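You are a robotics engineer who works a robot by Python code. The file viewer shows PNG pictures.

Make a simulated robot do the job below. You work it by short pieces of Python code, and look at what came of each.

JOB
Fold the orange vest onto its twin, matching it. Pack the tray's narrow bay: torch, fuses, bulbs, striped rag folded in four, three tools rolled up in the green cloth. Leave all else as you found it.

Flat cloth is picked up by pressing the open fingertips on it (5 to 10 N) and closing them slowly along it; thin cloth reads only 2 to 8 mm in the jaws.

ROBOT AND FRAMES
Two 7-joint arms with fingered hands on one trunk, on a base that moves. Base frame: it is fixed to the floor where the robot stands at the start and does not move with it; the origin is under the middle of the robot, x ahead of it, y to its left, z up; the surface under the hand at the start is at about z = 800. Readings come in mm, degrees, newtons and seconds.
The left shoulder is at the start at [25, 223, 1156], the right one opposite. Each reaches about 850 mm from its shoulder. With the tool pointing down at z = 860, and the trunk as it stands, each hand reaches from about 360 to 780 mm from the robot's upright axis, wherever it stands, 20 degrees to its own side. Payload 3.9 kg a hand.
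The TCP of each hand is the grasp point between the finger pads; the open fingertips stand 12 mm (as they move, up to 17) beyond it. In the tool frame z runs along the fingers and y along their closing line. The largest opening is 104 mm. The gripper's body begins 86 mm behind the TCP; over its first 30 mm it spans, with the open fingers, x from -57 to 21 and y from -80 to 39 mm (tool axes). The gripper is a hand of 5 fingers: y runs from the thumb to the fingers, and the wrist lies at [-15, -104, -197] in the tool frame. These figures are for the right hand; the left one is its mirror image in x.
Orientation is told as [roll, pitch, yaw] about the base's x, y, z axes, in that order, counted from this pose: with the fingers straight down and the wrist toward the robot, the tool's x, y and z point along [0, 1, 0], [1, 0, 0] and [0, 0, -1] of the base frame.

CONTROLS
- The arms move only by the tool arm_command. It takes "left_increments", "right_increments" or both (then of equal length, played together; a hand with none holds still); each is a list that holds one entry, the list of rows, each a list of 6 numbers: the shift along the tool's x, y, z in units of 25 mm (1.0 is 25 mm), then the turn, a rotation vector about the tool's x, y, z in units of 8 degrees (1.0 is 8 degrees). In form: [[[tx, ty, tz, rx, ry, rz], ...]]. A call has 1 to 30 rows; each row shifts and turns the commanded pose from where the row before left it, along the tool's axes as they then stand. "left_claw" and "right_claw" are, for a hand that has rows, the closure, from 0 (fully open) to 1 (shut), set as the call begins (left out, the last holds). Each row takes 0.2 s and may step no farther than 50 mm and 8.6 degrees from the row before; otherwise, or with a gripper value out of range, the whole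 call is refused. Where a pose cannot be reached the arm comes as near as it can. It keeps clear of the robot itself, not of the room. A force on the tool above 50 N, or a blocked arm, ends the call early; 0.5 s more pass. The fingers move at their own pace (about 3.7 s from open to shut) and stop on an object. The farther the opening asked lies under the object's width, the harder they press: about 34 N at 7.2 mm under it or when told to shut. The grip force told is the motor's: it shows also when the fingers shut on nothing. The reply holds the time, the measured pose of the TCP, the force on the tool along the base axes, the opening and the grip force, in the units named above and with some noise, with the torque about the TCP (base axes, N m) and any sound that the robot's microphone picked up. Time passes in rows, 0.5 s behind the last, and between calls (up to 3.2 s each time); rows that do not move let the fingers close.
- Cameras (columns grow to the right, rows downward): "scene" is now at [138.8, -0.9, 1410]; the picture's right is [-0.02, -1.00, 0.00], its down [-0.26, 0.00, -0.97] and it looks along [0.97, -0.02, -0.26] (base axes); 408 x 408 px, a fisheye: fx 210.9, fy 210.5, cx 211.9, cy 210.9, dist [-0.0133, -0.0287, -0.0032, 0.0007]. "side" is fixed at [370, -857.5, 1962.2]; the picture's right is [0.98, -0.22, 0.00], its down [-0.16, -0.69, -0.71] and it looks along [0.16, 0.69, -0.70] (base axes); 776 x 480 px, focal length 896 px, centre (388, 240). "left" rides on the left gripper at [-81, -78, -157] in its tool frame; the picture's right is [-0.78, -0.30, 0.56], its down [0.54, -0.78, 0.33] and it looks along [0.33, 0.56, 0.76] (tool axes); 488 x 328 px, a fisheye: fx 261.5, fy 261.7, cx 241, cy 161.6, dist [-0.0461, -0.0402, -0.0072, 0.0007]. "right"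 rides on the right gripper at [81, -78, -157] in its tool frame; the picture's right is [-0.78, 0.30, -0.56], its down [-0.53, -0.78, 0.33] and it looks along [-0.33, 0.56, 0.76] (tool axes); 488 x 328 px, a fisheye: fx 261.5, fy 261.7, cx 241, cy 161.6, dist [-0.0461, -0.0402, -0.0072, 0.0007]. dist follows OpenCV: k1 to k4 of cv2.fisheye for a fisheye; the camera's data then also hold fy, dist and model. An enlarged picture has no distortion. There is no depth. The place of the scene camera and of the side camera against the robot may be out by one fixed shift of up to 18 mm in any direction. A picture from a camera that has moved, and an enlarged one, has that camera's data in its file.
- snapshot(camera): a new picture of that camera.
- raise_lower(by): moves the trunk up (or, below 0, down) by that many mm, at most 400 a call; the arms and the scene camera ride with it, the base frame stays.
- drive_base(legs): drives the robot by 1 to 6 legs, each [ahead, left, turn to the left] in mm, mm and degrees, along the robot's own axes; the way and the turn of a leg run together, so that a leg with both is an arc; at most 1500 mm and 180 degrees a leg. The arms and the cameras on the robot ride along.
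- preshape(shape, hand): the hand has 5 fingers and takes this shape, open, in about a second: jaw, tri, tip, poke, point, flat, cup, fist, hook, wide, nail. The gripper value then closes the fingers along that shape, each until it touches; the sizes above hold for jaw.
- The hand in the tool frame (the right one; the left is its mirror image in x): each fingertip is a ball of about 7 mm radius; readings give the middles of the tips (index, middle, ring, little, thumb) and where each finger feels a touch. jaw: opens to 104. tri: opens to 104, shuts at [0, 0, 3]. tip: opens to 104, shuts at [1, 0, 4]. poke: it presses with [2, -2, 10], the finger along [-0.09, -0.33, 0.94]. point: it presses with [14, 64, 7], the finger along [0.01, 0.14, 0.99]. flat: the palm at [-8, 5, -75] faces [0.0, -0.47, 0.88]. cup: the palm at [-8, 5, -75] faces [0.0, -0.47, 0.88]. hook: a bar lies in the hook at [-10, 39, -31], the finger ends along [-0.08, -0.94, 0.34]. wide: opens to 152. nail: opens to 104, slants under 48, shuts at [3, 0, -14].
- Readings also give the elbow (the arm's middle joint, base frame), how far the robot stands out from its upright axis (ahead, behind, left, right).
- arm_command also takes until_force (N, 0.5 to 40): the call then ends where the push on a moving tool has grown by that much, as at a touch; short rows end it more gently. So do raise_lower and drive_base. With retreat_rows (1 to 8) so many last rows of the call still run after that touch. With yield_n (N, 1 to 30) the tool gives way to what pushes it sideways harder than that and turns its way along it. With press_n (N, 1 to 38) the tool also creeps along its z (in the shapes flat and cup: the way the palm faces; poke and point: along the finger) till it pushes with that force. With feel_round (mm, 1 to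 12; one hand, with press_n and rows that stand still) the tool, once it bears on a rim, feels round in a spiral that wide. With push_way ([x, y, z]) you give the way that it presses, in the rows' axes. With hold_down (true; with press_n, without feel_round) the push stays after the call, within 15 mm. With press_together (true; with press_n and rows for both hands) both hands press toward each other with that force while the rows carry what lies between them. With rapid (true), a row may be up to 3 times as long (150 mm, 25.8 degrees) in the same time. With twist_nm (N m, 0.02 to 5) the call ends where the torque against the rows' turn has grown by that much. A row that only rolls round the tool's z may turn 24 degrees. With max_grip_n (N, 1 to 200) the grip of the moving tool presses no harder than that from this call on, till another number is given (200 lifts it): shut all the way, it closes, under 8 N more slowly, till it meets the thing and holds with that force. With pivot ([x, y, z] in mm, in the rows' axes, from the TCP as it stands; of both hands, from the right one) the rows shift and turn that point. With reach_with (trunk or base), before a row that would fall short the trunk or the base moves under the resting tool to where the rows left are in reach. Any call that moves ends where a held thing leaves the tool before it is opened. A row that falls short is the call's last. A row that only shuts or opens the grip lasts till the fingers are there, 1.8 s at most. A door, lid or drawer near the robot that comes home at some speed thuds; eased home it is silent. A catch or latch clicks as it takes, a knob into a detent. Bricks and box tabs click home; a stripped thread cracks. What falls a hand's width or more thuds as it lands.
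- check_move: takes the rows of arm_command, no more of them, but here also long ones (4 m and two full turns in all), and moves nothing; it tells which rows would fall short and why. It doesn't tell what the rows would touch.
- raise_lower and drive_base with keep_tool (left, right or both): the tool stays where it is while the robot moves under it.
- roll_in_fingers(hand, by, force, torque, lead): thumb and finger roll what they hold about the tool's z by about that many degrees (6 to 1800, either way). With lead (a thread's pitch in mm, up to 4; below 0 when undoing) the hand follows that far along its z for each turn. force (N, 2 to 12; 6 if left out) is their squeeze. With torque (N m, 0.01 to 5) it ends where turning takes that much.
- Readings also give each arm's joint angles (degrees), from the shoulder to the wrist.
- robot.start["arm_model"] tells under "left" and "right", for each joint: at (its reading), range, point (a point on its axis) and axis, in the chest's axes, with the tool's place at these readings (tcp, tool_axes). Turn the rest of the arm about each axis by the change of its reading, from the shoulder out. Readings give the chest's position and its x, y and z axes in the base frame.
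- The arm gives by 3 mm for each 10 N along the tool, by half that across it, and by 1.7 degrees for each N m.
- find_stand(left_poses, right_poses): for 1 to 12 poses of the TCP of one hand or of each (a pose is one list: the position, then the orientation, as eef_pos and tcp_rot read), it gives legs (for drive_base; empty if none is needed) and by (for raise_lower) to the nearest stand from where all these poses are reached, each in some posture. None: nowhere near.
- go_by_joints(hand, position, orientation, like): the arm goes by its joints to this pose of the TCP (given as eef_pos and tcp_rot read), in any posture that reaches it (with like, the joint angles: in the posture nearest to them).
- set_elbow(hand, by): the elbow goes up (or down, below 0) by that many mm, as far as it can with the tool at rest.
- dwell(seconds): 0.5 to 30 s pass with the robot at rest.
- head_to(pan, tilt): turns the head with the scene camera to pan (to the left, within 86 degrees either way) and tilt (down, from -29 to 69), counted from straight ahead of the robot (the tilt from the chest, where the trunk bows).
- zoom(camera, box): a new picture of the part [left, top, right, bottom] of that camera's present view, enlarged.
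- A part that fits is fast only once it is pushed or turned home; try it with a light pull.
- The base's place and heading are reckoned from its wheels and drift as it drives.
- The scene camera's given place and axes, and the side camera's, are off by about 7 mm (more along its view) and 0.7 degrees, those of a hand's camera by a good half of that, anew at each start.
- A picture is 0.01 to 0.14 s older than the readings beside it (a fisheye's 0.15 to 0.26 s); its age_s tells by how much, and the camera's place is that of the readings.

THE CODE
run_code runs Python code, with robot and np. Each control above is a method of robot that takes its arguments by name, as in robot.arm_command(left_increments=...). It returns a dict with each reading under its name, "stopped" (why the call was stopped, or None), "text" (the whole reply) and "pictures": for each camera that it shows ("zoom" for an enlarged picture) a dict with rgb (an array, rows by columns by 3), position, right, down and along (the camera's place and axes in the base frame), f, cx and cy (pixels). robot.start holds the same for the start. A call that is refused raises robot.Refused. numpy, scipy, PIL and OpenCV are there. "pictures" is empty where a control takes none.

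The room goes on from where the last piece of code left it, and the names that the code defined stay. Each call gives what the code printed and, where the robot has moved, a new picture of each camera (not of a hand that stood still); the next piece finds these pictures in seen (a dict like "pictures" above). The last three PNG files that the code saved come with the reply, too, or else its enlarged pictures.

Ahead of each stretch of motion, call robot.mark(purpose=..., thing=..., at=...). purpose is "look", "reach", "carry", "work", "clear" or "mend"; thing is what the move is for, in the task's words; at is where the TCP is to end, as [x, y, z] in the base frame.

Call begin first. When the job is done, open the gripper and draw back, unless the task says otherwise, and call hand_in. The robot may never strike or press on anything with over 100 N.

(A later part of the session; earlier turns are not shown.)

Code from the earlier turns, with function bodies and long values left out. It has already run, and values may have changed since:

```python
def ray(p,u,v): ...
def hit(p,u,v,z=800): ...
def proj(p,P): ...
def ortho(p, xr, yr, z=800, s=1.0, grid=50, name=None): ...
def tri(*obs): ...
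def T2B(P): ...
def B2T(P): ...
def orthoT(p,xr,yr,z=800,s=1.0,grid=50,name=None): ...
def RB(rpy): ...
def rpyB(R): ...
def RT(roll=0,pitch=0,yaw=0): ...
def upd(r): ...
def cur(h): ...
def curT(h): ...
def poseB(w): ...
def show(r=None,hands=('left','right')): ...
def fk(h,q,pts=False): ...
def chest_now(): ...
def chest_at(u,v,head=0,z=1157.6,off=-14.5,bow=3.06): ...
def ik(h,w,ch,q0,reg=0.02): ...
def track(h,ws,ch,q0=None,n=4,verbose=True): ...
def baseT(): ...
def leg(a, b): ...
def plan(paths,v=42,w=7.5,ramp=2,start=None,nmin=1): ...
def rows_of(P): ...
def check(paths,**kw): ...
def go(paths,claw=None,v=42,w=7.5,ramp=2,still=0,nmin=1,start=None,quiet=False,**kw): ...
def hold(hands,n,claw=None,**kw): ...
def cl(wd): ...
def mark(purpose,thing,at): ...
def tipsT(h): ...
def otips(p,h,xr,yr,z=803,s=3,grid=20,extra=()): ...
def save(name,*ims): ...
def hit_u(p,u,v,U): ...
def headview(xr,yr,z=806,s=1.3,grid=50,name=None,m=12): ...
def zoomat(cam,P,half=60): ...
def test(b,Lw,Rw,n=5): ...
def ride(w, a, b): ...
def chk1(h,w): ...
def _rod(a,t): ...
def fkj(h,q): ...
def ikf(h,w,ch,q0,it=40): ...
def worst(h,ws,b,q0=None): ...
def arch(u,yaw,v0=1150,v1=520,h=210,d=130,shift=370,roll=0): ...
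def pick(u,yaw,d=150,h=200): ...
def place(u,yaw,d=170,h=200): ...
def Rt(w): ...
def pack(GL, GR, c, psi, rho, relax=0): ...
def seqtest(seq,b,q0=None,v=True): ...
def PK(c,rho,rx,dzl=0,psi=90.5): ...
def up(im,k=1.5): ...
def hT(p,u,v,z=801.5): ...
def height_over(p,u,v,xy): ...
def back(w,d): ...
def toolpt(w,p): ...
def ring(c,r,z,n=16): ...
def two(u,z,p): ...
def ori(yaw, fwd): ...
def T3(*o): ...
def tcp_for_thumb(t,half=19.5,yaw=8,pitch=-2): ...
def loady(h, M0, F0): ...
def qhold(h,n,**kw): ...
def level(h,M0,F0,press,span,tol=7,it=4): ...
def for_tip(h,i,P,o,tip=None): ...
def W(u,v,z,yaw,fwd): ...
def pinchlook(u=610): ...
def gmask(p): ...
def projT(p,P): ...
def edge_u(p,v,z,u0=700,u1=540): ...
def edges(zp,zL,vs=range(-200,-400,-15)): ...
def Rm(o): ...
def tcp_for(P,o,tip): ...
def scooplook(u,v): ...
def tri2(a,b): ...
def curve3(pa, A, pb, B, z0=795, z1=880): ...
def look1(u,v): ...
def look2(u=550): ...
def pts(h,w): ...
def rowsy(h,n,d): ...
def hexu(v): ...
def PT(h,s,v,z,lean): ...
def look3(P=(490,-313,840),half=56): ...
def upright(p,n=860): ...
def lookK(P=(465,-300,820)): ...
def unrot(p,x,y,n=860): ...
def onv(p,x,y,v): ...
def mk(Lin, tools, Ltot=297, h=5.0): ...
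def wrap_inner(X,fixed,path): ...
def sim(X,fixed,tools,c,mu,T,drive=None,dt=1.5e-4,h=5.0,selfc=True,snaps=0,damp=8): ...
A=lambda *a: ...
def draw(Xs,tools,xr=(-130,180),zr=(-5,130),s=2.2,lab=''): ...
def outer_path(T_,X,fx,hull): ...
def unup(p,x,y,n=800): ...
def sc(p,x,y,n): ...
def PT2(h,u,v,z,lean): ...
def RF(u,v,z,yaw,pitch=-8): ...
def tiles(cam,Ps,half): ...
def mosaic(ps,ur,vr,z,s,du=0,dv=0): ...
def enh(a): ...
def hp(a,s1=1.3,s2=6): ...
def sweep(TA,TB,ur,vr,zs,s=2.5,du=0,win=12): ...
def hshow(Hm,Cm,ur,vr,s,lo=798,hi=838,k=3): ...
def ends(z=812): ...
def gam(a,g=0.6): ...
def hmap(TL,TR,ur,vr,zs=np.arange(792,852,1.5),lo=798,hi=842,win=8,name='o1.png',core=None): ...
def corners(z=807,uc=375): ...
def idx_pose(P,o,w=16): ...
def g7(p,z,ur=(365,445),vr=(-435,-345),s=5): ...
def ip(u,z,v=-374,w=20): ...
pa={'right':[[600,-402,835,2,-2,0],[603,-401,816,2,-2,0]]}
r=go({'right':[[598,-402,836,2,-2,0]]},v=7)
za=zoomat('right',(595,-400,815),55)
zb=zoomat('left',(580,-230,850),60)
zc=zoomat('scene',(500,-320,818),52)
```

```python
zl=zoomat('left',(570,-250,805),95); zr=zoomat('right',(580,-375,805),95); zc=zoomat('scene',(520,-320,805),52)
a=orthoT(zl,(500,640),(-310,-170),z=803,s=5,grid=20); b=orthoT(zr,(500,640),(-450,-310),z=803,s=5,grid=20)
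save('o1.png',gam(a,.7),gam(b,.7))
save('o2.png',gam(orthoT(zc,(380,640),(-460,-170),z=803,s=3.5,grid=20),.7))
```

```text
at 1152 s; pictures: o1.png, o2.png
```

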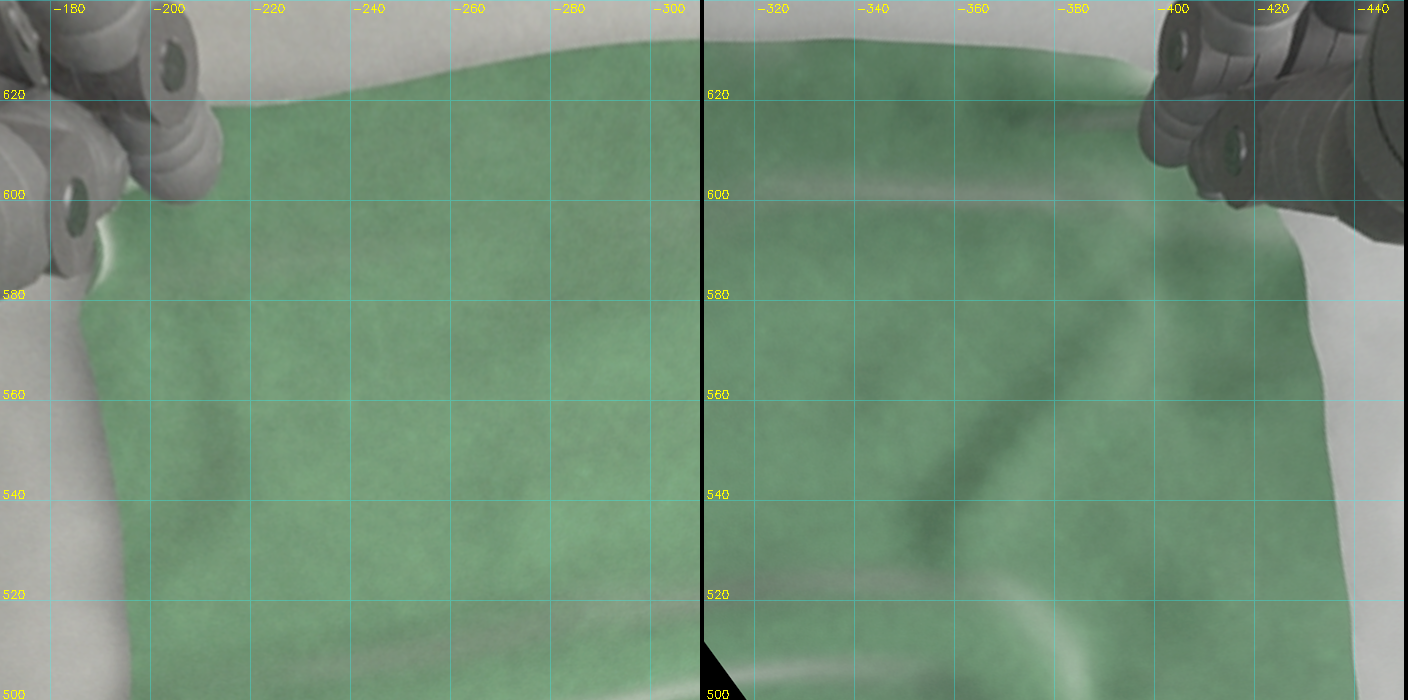

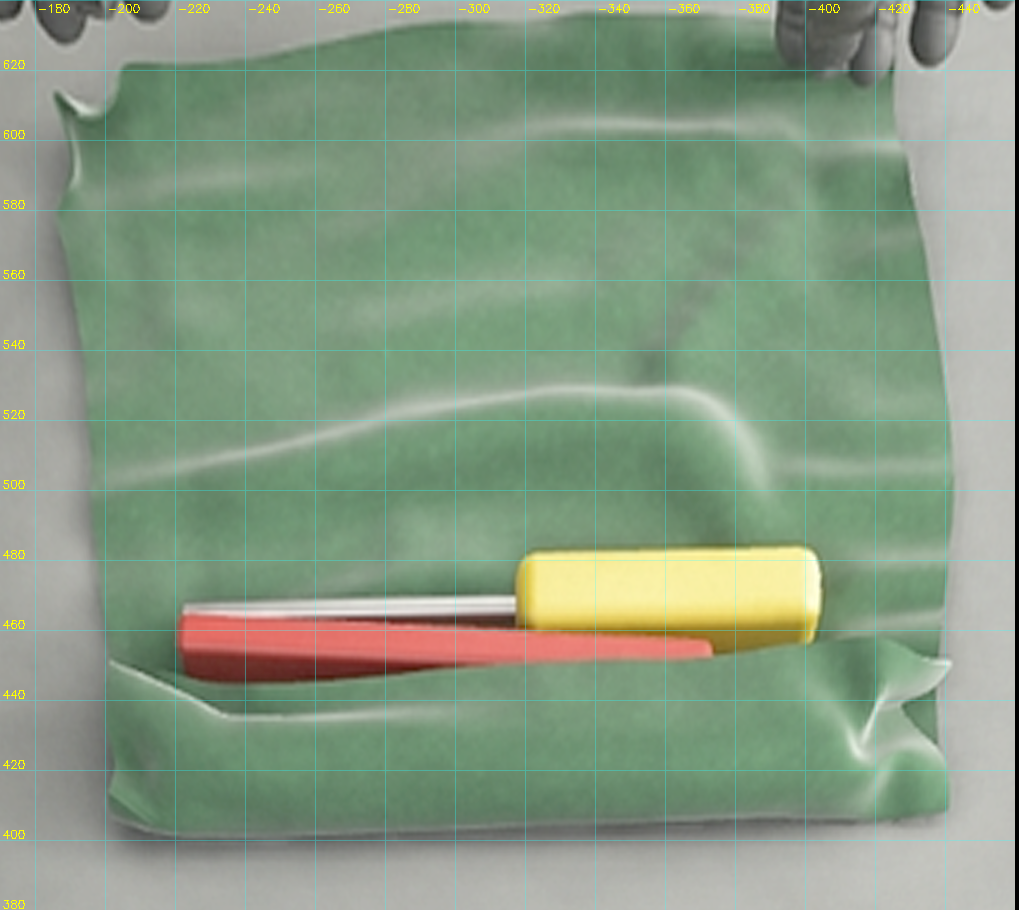

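```python
pa={'left':[[588,-216,845,-3,-3,-8],W(592,-218,816.5,-12,3.5)],'right':[[596,-400,845,3,-3,8],W(594,-395,816.5,12,3.5)]}
print(np.round(pa['left'][1],1),np.round(pa['right'][1],1))
pa['left'][1]=[592,-218,816.5,-1,-3.5,-12]; pa['right'][1]=[594,-395,816.5,1,-3.5,12]
c=check(pa,v=10); print(c['text'][:40])
mark('mend','green cloth',[592,-218,813])
r=go(pa,claw={'left':cl(28),'right':cl(28)},v=8)
r=hold(['left','right'],5,press_n=8)
def far2(uc=595,z=812):
    zl=zoomat('left',(uc,-220,z),55); zr=zoomat('right',(uc,-395,z),55)
    save('o1.png', up(gam(zl['rgb'],.7),1.6), up(gam(zr['rgb'],.7),1.6))
    zd=zoomat('left',(uc,-395,z),28); ze=zoomat('right',(uc,-220,z),28)
    save('o2.png',up(gam(ze['rgb'],.7),1.5),up(gam(zd['rgb'],.7),1.5))
    print(np.round(tipsT('left'),1).tolist()); print(np.round(tipsT('right'),1).tolist())
far2()
```

```text
[ 592.  -218.   816.5    0.7   -3.4  -12. ] [ 594.  -395.   816.5   -0.7   -3.4   12. ]
9 rows; every row is in reach
left fingertips at the last pose, as now bent (base frame): [[636.0, -28.0, 812.0], [631.0, -6.0, 813.0], [632.0, 9.0, 816.0], [631.0, 25.0, 829.0], [631.0, -17.0, 820.0]]
right fingertips at the last pose, as now bent (base frame): [[690.0, -175.0, 812.0], [693.0, -195.0, 814.0], [706.0, -208.0, 815.0], [714.0, -221.0, 828.0], [689.0, -186.0, 816.0]]
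every row is in reach
left fingertips at
L [ 591.7 -217.8  816.8   -1.1   -3.5  -12.1] F [ 0.6 -0.1  0.3] w 26.0 g 0.0 q [46, 15, -37, 79, 22, -68, 22]
R [ 594.2 -394.6  816.9    1.1   -3.3   12. ] F [ 0.3 -0.2  0.3] w 26.0 g 0.1 q [54, 19, -54, 77, 29, -64, 34]
t 1155.1 base [ -28.3 -313.3] -0.1 chest [ -39.6 -315.1 1162.3] trunk [-277.0, 114.0]
L [ 592.4 -218.8  813.1   -1.1   -3.6  -12.1] F [0.  1.4 8.7] w 27.4 g 0.1 q [46, 14, -38, 78, 22, -67, 22]
R [ 593.8 -394.1  813.8    1.2   -3.2   12. ] F [-0.9 -0.2  8. ] w 27.6 g 0.1 q [54, 19, -54, 76, 29, -63, 34]
t 1156.6 base [ -28.4 -313.3] -0.1 chest [ -42.  -314.9 1162.4] trunk [-277.0, 114.0]
[[612.2, -229.6, 810.9], [616.1, -212.3, 809.7], [620.0, -195.8, 814.3], [623.6, -181.6, 826.5], [571.8, -213.0, 809.4]]
[[613.3, -383.5, 811.3], [617.3, -400.2, 809.9], [619.7, -417.0, 814.6], [624.5, -431.2, 826.1], [573.4, -398.3, 809.7]]
at 1157 s; pictures: scene, right, left, side, o1.png, o2.png
```

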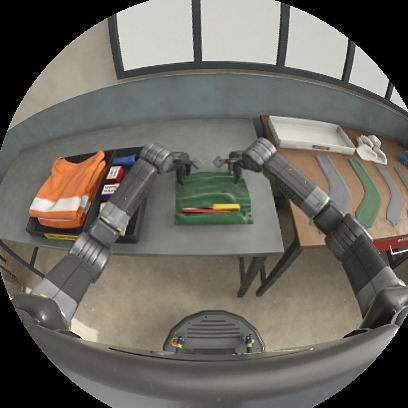

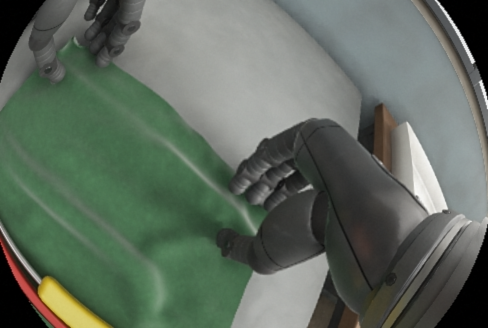

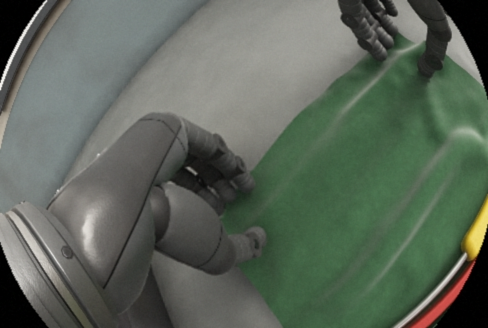

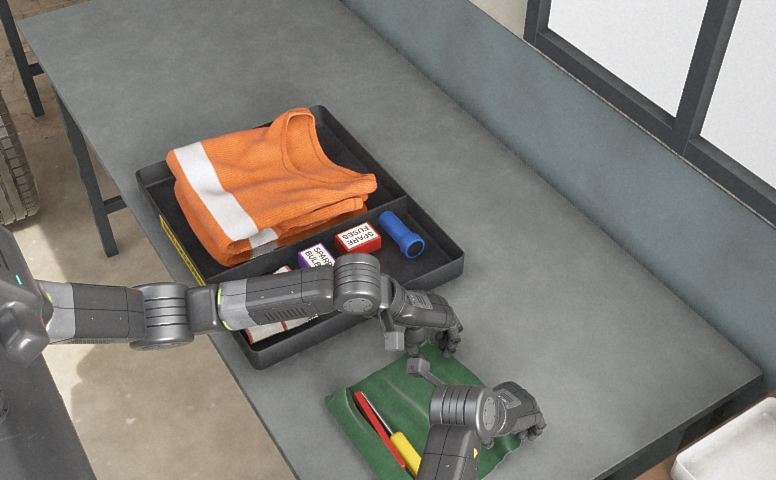

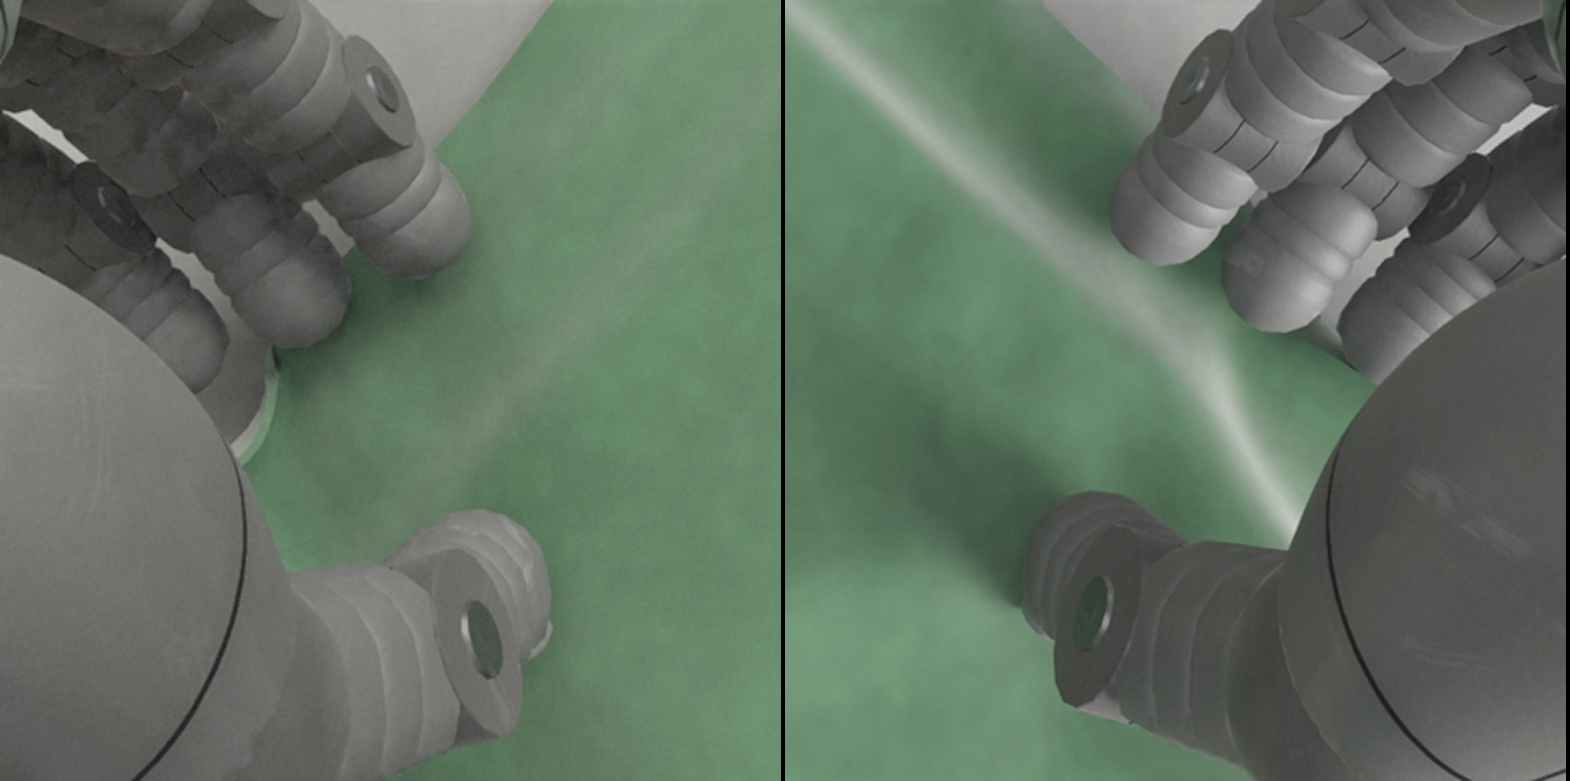

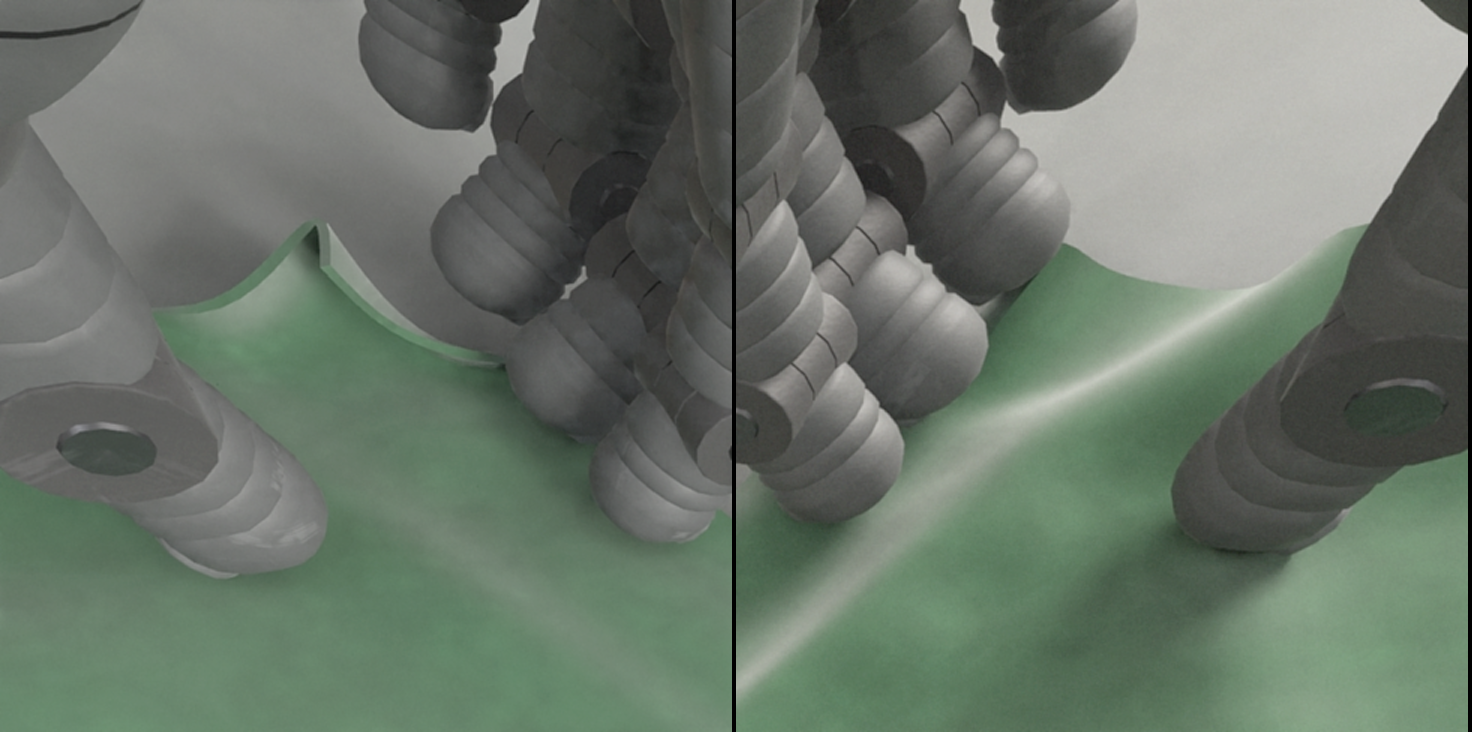

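```python
mark('work','green cloth',[585,-218,813])
cl_,cr_=curT('left'),curT('right')
pa={'left':[[cl_[0]-7,cl_[1],cl_[2],-1,-5,-12]],'right':[[cr_[0]-7,cr_[1],cr_[2],1,-5,12]]}
r=go(pa,claw={'left':cl(19),'right':cl(19)},v=2.5,still=3,press_n=8)
far2(uc=587)
```

```text
L [ 587.2 -219.1  810.7   -1.    -5.4  -12. ] F [1.8 0.  9.8] w 6.9 g 1.2 q [44, 15, -38, 80, 20, -66, 23]
R [ 588.8 -394.   811.6    0.9   -5.7   12. ] F [ 1.6 -0.6  9.4] w 6.7 g 0.4 q [52, 20, -54, 79, 26, -62, 36]
t 1158.8 base [ -28.3 -313.3] -0.1 chest [ -41.8 -315.2 1162.4] trunk [-277.0, 114.0]
[[593.0, -226.1, 808.3], [600.4, -210.2, 808.5], [598.1, -193.3, 810.5], [602.6, -177.7, 823.3], [581.4, -217.6, 808.7]]
[[596.2, -386.1, 808.7], [601.8, -402.5, 809.2], [597.9, -420.7, 811.1], [602.6, -435.3, 823.3], [584.0, -394.9, 809.2]]
at 1159 s; pictures: scene, right, left, side, o1.png, o2.png
```

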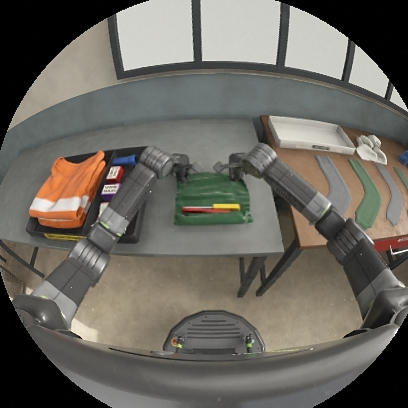

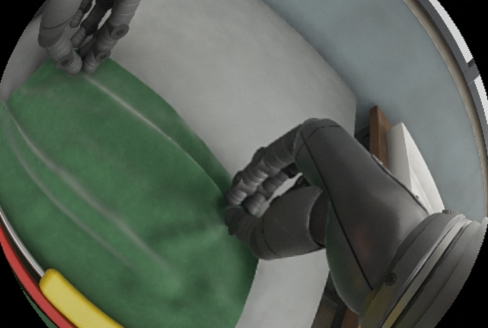

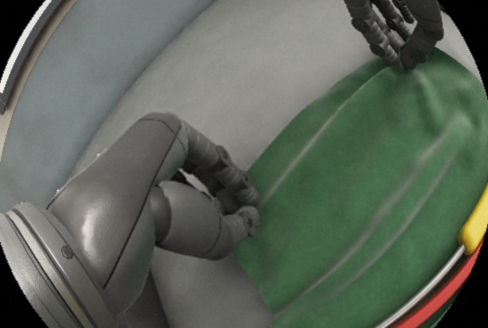

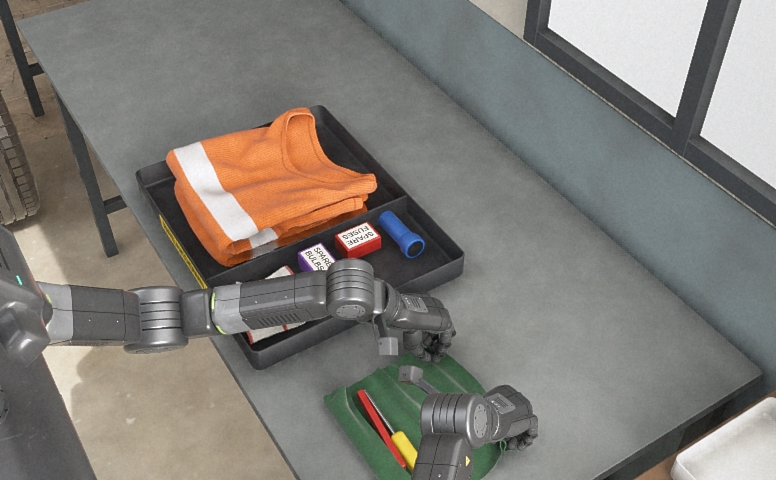

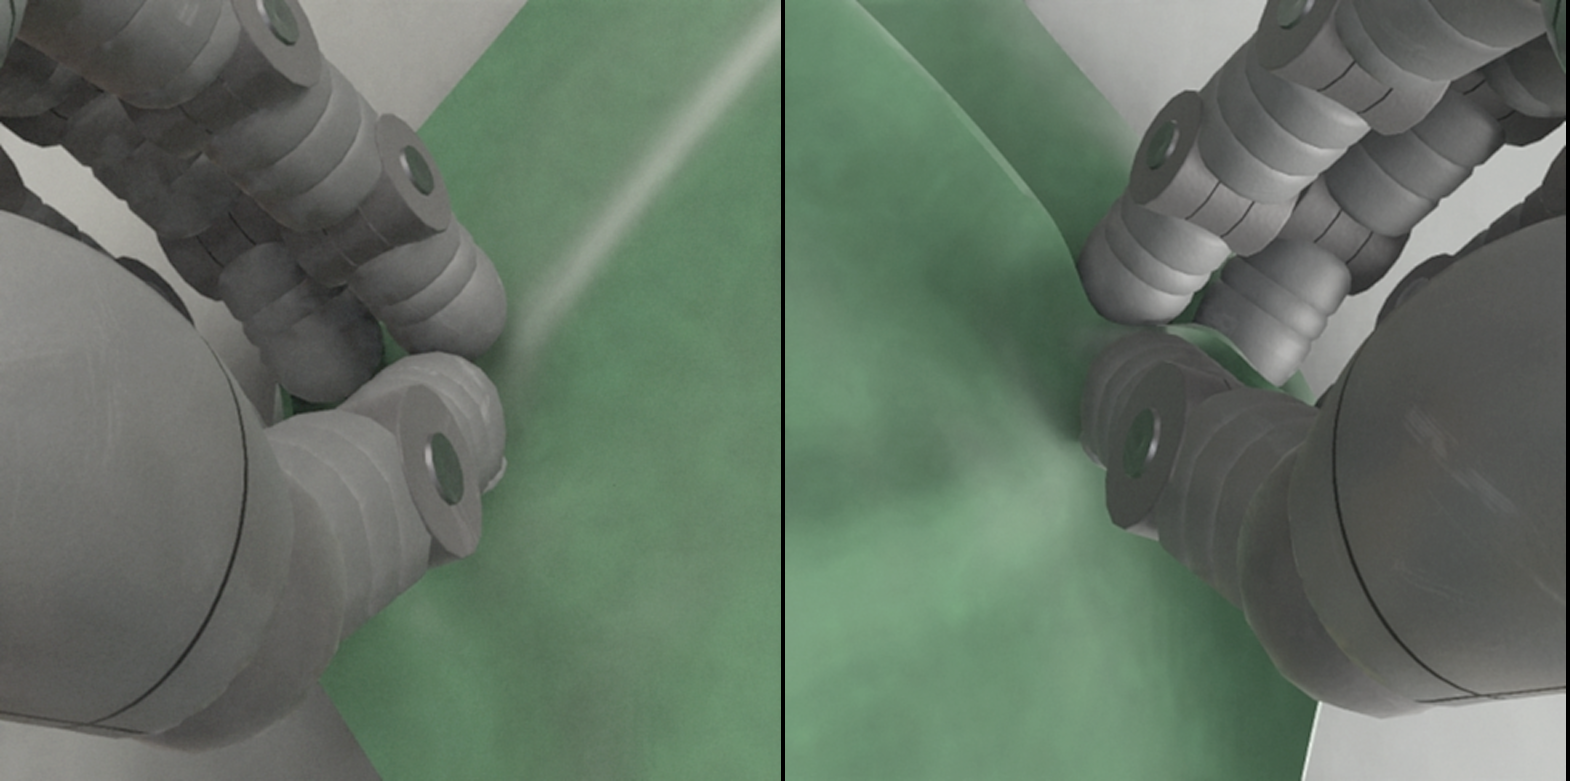

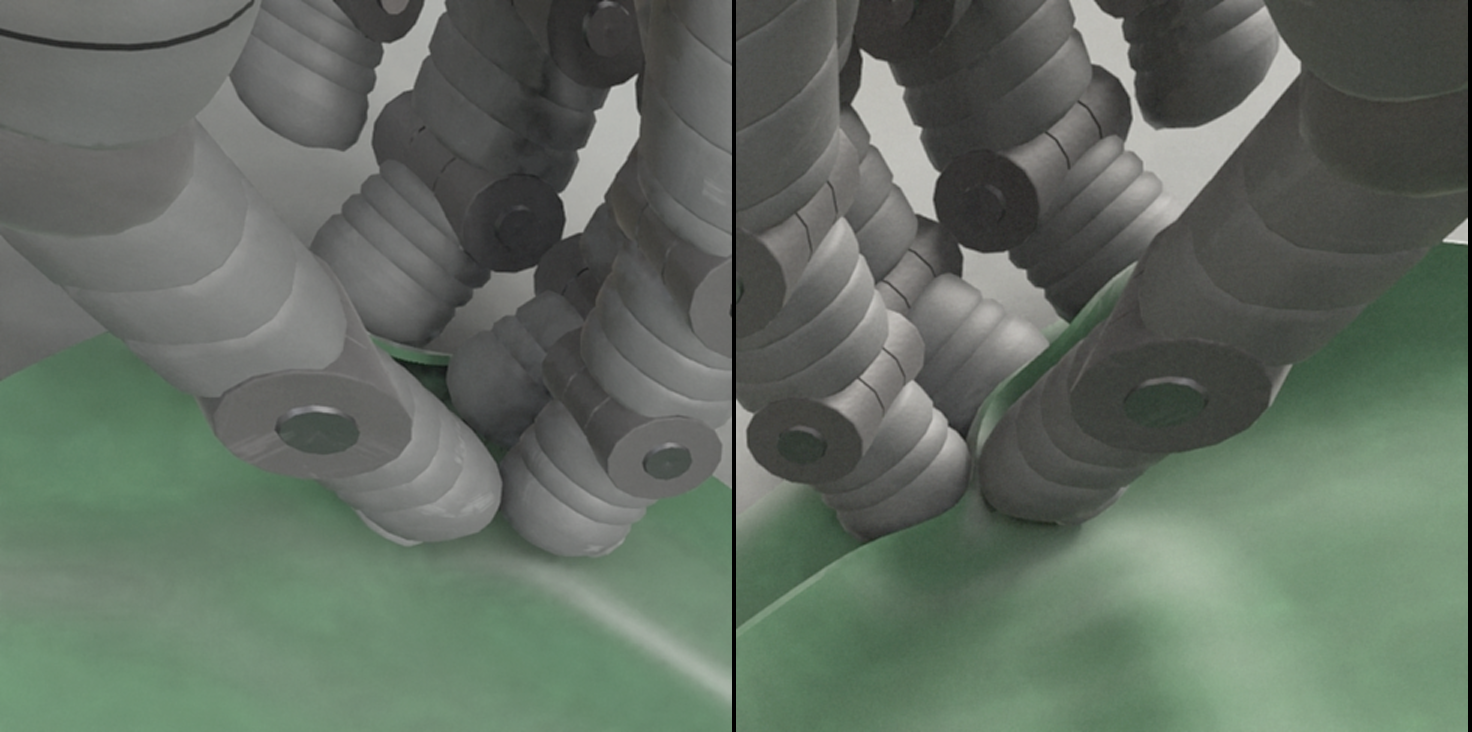

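```python
r=hold(['right'],4,claw={'right':1.0},press_n=4)
print(np.round(tipsT('right'),1).tolist())
pa={'left':[[587,-217,826,-3,-4,-12],[590,-212,850,-6,-3,-12]],'right':[[585,-396,830,2,-4,12],[575,-398,862,6,-2,12]]}
mark('mend','green cloth',[590,-212,850])
r=go(pa,claw={'left':cl(24)},v=9)
far2(uc=590,z=820)
zc=zoomat('scene',(500,-320,818),52); save('o3.png',up(gam(zc['rgb'],.7),2.2))
```

```text
R [ 587.4 -394.1  812.1    1.    -5.5   12. ] F [0.6 0.1 4.8] w 0.7 g 34.3 q [52, 20, -54, 80, 26, -62, 36]
t 1160.3 base [ -28.4 -313.3] -0.1 chest [ -41.3 -315.2 1162.3] trunk [-277.0, 114.0]
[[594.0, -385.2, 808.0], [596.9, -401.6, 809.7], [595.8, -421.3, 811.7], [599.9, -436.2, 823.6], [588.0, -393.8, 812.7]]
L [ 588.6 -211.8  844.4   -5.8   -2.5  -11.8] F [ 0.6 -0.2  0. ] w 24.6 g 0.0 q [47, 16, -34, 81, 28, -72, 22]
R [ 574.7 -398.1  858.6    5.6   -1.7   11.8] F [0.1 0.4 0.2] w 0.0 g 34.1 q [55, 22, -50, 84, 35, -70, 35]
t 1162.3 base [ -28.4 -313.3] -0.1 chest [ -39.6 -315.1 1162.3] trunk [-277.0, 114.0]
[[605.7, -222.4, 841.9], [611.0, -205.0, 840.0], [613.8, -188.2, 842.4], [617.1, -172.9, 853.9], [569.9, -208.1, 840.3]]
[[580.3, -388.9, 855.8], [583.7, -408.4, 855.1], [581.5, -424.8, 855.7], [586.0, -440.1, 867.0], [575.5, -399.1, 859.4]]
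at 1162 s; pictures: scene, right, left, side, o1.png, o2.png, o3.png
```

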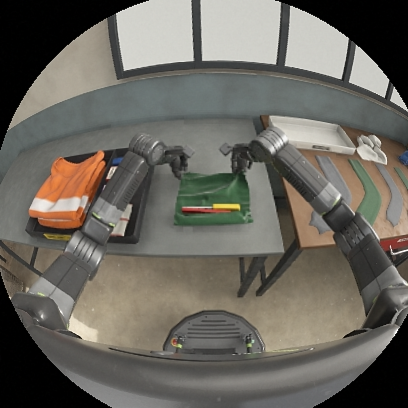

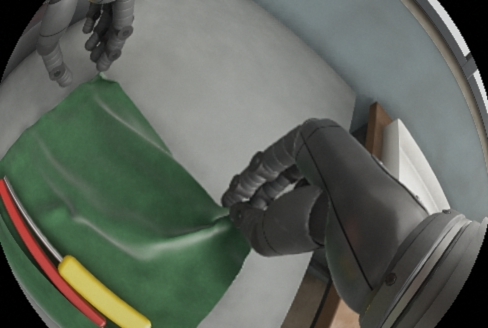

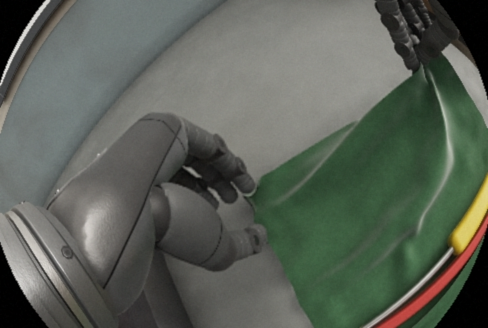

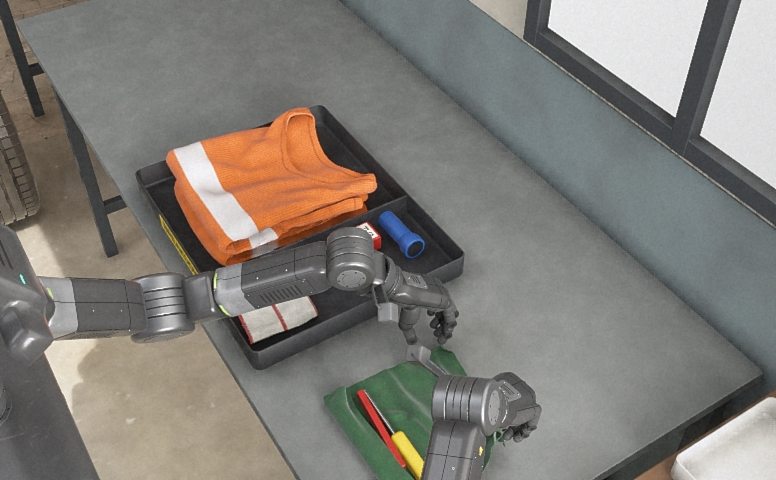

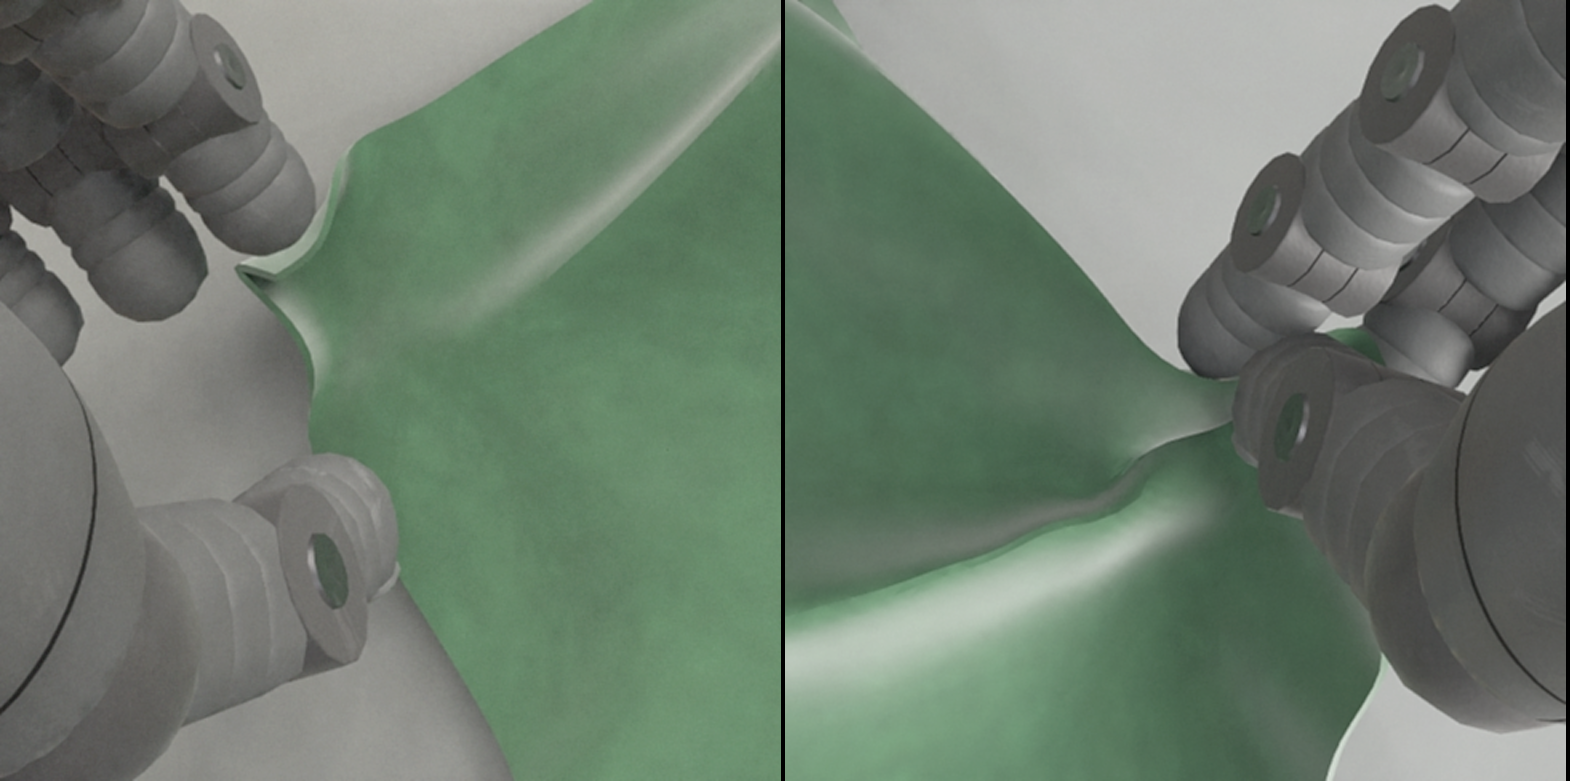

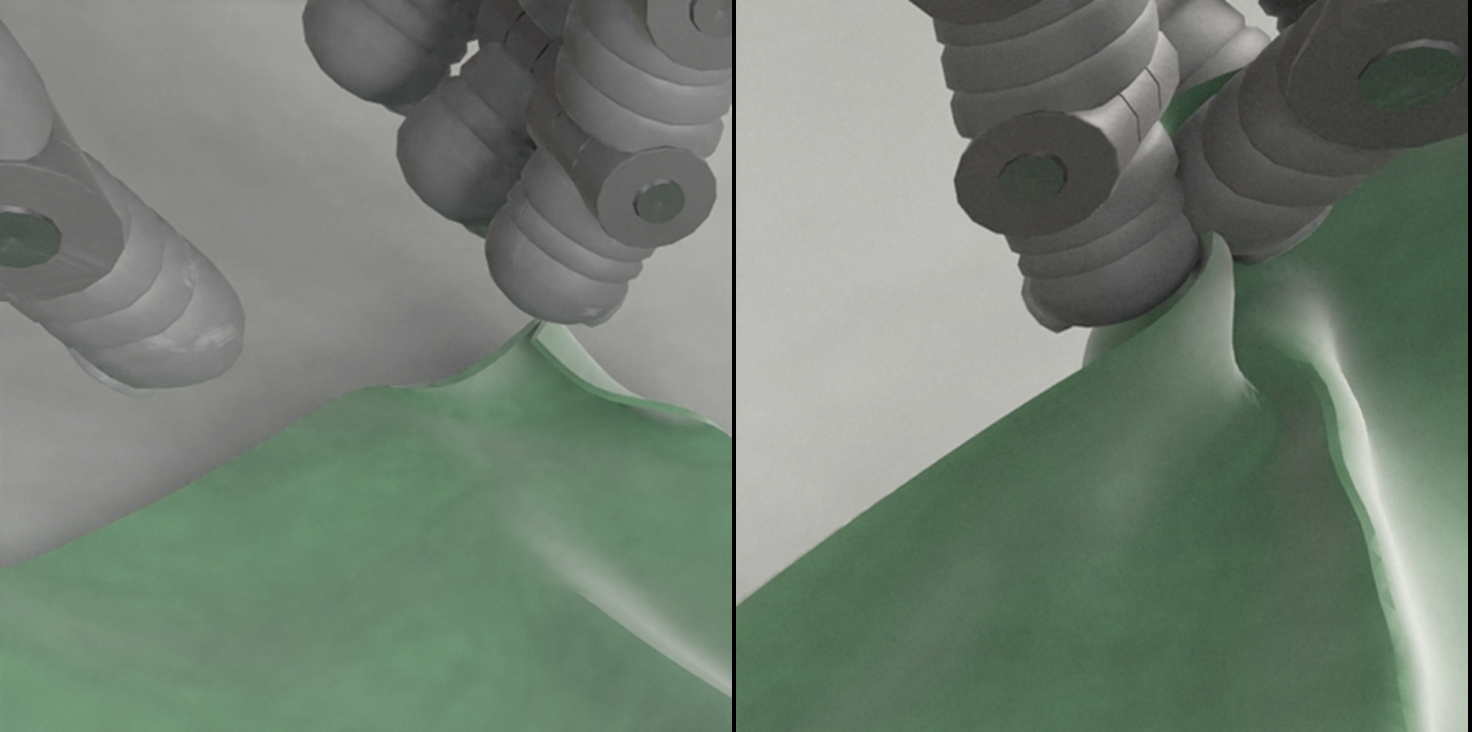

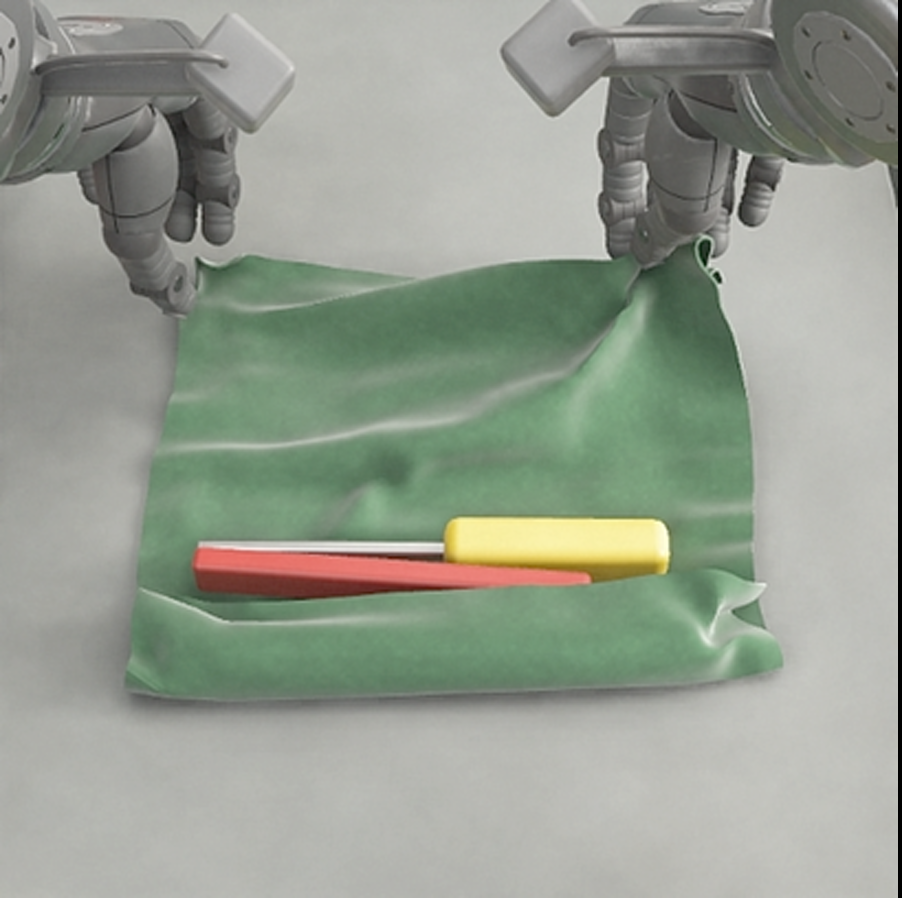

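```python
Ps=[(u,v,815) for u in (560,610) for v in (-215,-270,-325)]
TL=tiles('left',Ps,50); TR=tiles('right',Ps,45)
Hm,Cm=hmap(TL,TR,(520,640),(-340,-190),zs=np.arange(790,856,1.5),name='o1.png',core=((535,600),(-310,-240)))
zl=zoomat('left',(595,-225,815),55); ze=zoomat('right',(595,-225,815),30)
save('o2.png',g7(zl,812,(550,640),(-290,-190),7),g7(ze,812,(550,640),(-290,-190),7))
print([np.round(B2T(np.array(p['position']))) for p in (zl,ze)])
```

```text
du -0.6 0.75
v:  [-210, -230, -250, -270, -290, -310, -330]
630 [0, 806, 808, 803, 803, 811, 802]
620 [0, 808, 815, 811, 809, 805, 805]
610 [812, 803, 790, 805, 812, 812, 811]
600 [809, 803, 803, 808, 809, 814, 812]
590 [0, 806, 809, 812, 814, 817, 0]
580 [0, 805, 827, 814, 824, 832, 0]
570 [803, 803, 803, 809, 817, 826, 836]
560 [803, 803, 803, 805, 809, 815, 821]
550 [803, 805, 803, 805, 809, 814, 820]
540 [806, 803, 803, 805, 809, 814, 820]
530 [803, 803, 0, 805, 809, 815, 821]
[array([ 492., -258., 1006.]), array([ 480., -350., 1021.])]
at 1162 s; pictures: o1.png, o2.png
```

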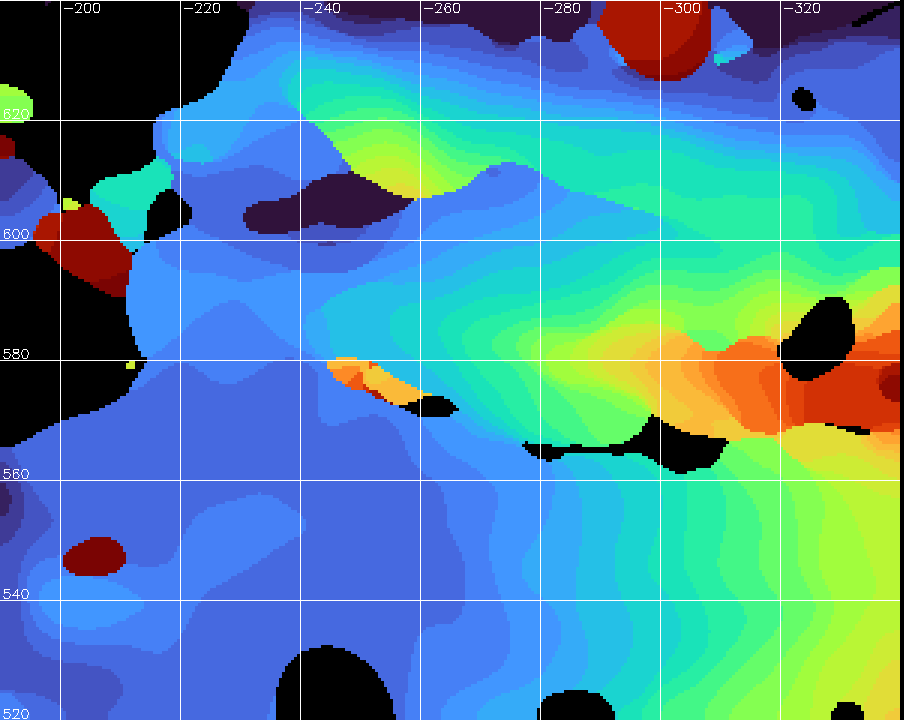

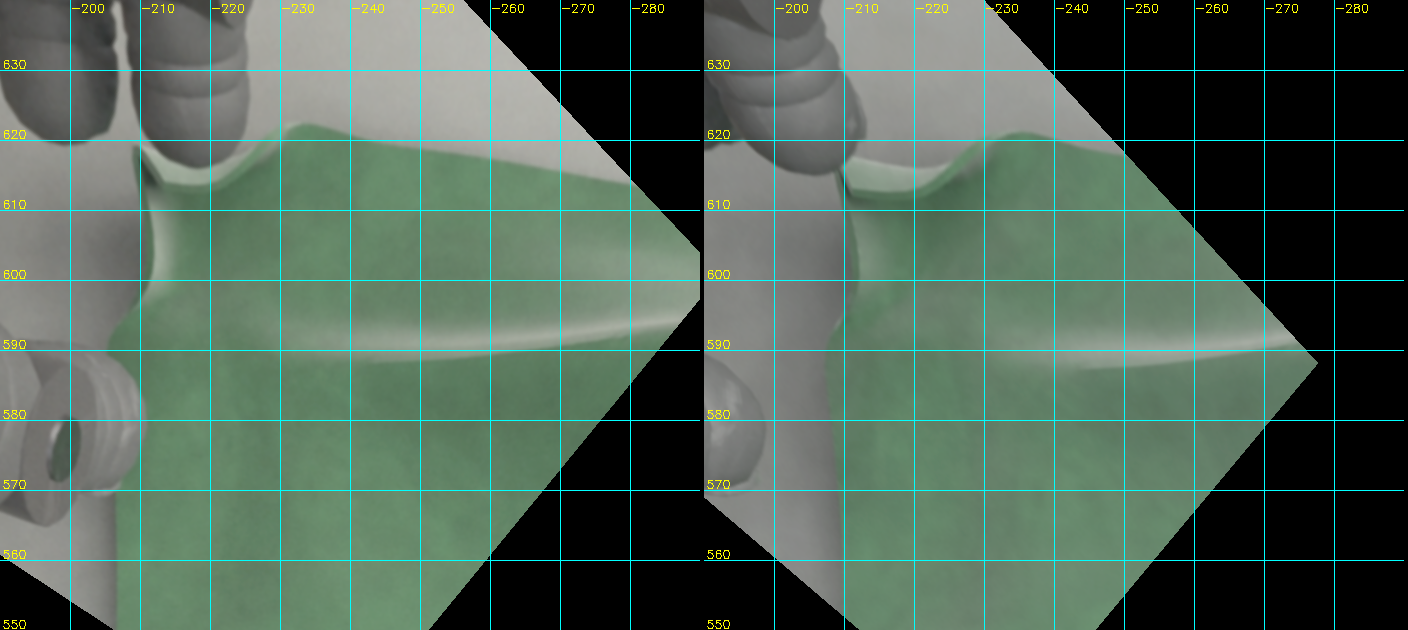

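```python
pa={'left':[[589,-240,838,-4,-3,-12],[590,-248,816.5,-2,-3,-12]],'right':[[575,-398,860,9,-2,12],[575,-398,860,10,-2,12]]}
c=check(pa,v=10); print(c['text'][:40])
mark('reach','green cloth',[590,-248,813])
r=go(pa,claw={'left':cl(30)},v=10)
r=hold(['left'],4,press_n=7)
cl_=curT('left')
r=go({'left':[[cl_[0]-5,cl_[1],cl_[2],-2,-4.5,-12]]},claw={'left':cl(22)},v=2.5,still=3,press_n=7)
zl=zoomat('left',(588,-250,812),55); ze=zoomat('right',(588,-250,812),32)
save('o1.png', up(gam(zl['rgb'],.7),1.6), up(gam(ze['rgb'],.7),1.6))
print(np.round(tipsT('left'),1).tolist())
```

```text
8 rows; every row is in reach
left fingertips at the last pose, as now bent (base frame): [[658.0, -52.0, 814.0], [657.0, -35.0, 813.0], [655.0, -18.0, 817.0], [654.0, -2.0, 829.0], [619.0, -50.0, 813.0]]
right fingertips at the last pose, as now bent (base frame): [[674.0, -185.0, 858.0], [684.0, -201.0, 856.0], [687.0, -218.0, 855.0], [696.0, -232.0, 865.0], [673.0, -195.0, 861.0]]
every row is in reach
left fingertips at
L [ 590.  -247.7  816.1   -2.3   -3.2  -11.9] F [ 0.8 -0.3  0.4] w 29.7 g 0.1 q [46, 11, -38, 77, 20, -69, 24]
R [ 575.1 -398.1  860.    10.2   -2.1   12.4] F [0.4 0.1 0.2] w 0.0 g 33.7 q [54, 23, -48, 84, 39, -68, 33]
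t 1164.2 base [ -28.4 -313.3] -0.1 chest [ -39.6 -315.4 1162.3] trunk [-277.0, 114.0]
L [ 590.2 -248.8  813.    -2.4   -3.2  -12. ] F [-0.8  0.6  7.7] w 30.4 g 0.0 q [46, 11, -38, 77, 20, -68, 24]
t 1165.3 base [ -28.4 -313.3] -0.1 chest [ -40.8 -315.5 1162.4] trunk [-277.0, 114.0]
L [ 586.2 -249.6  810.4   -1.7   -4.8  -12.1] F [ 1.4 -0.2  8.9] w 11.5 g 0.3 q [45, 11, -39, 79, 18, -67, 25]
t 1167.4 base [ -28.4 -313.3] -0.1 chest [ -40.7 -315.5 1162.3] trunk [-277.0, 114.0]
[[594.8, -257.8, 808.1], [600.4, -241.4, 808.8], [599.4, -224.7, 810.6], [604.1, -209.8, 823.1], [580.2, -248.9, 809.1]]
at 1167 s; pictures: scene, right, left, side, o1.png
```

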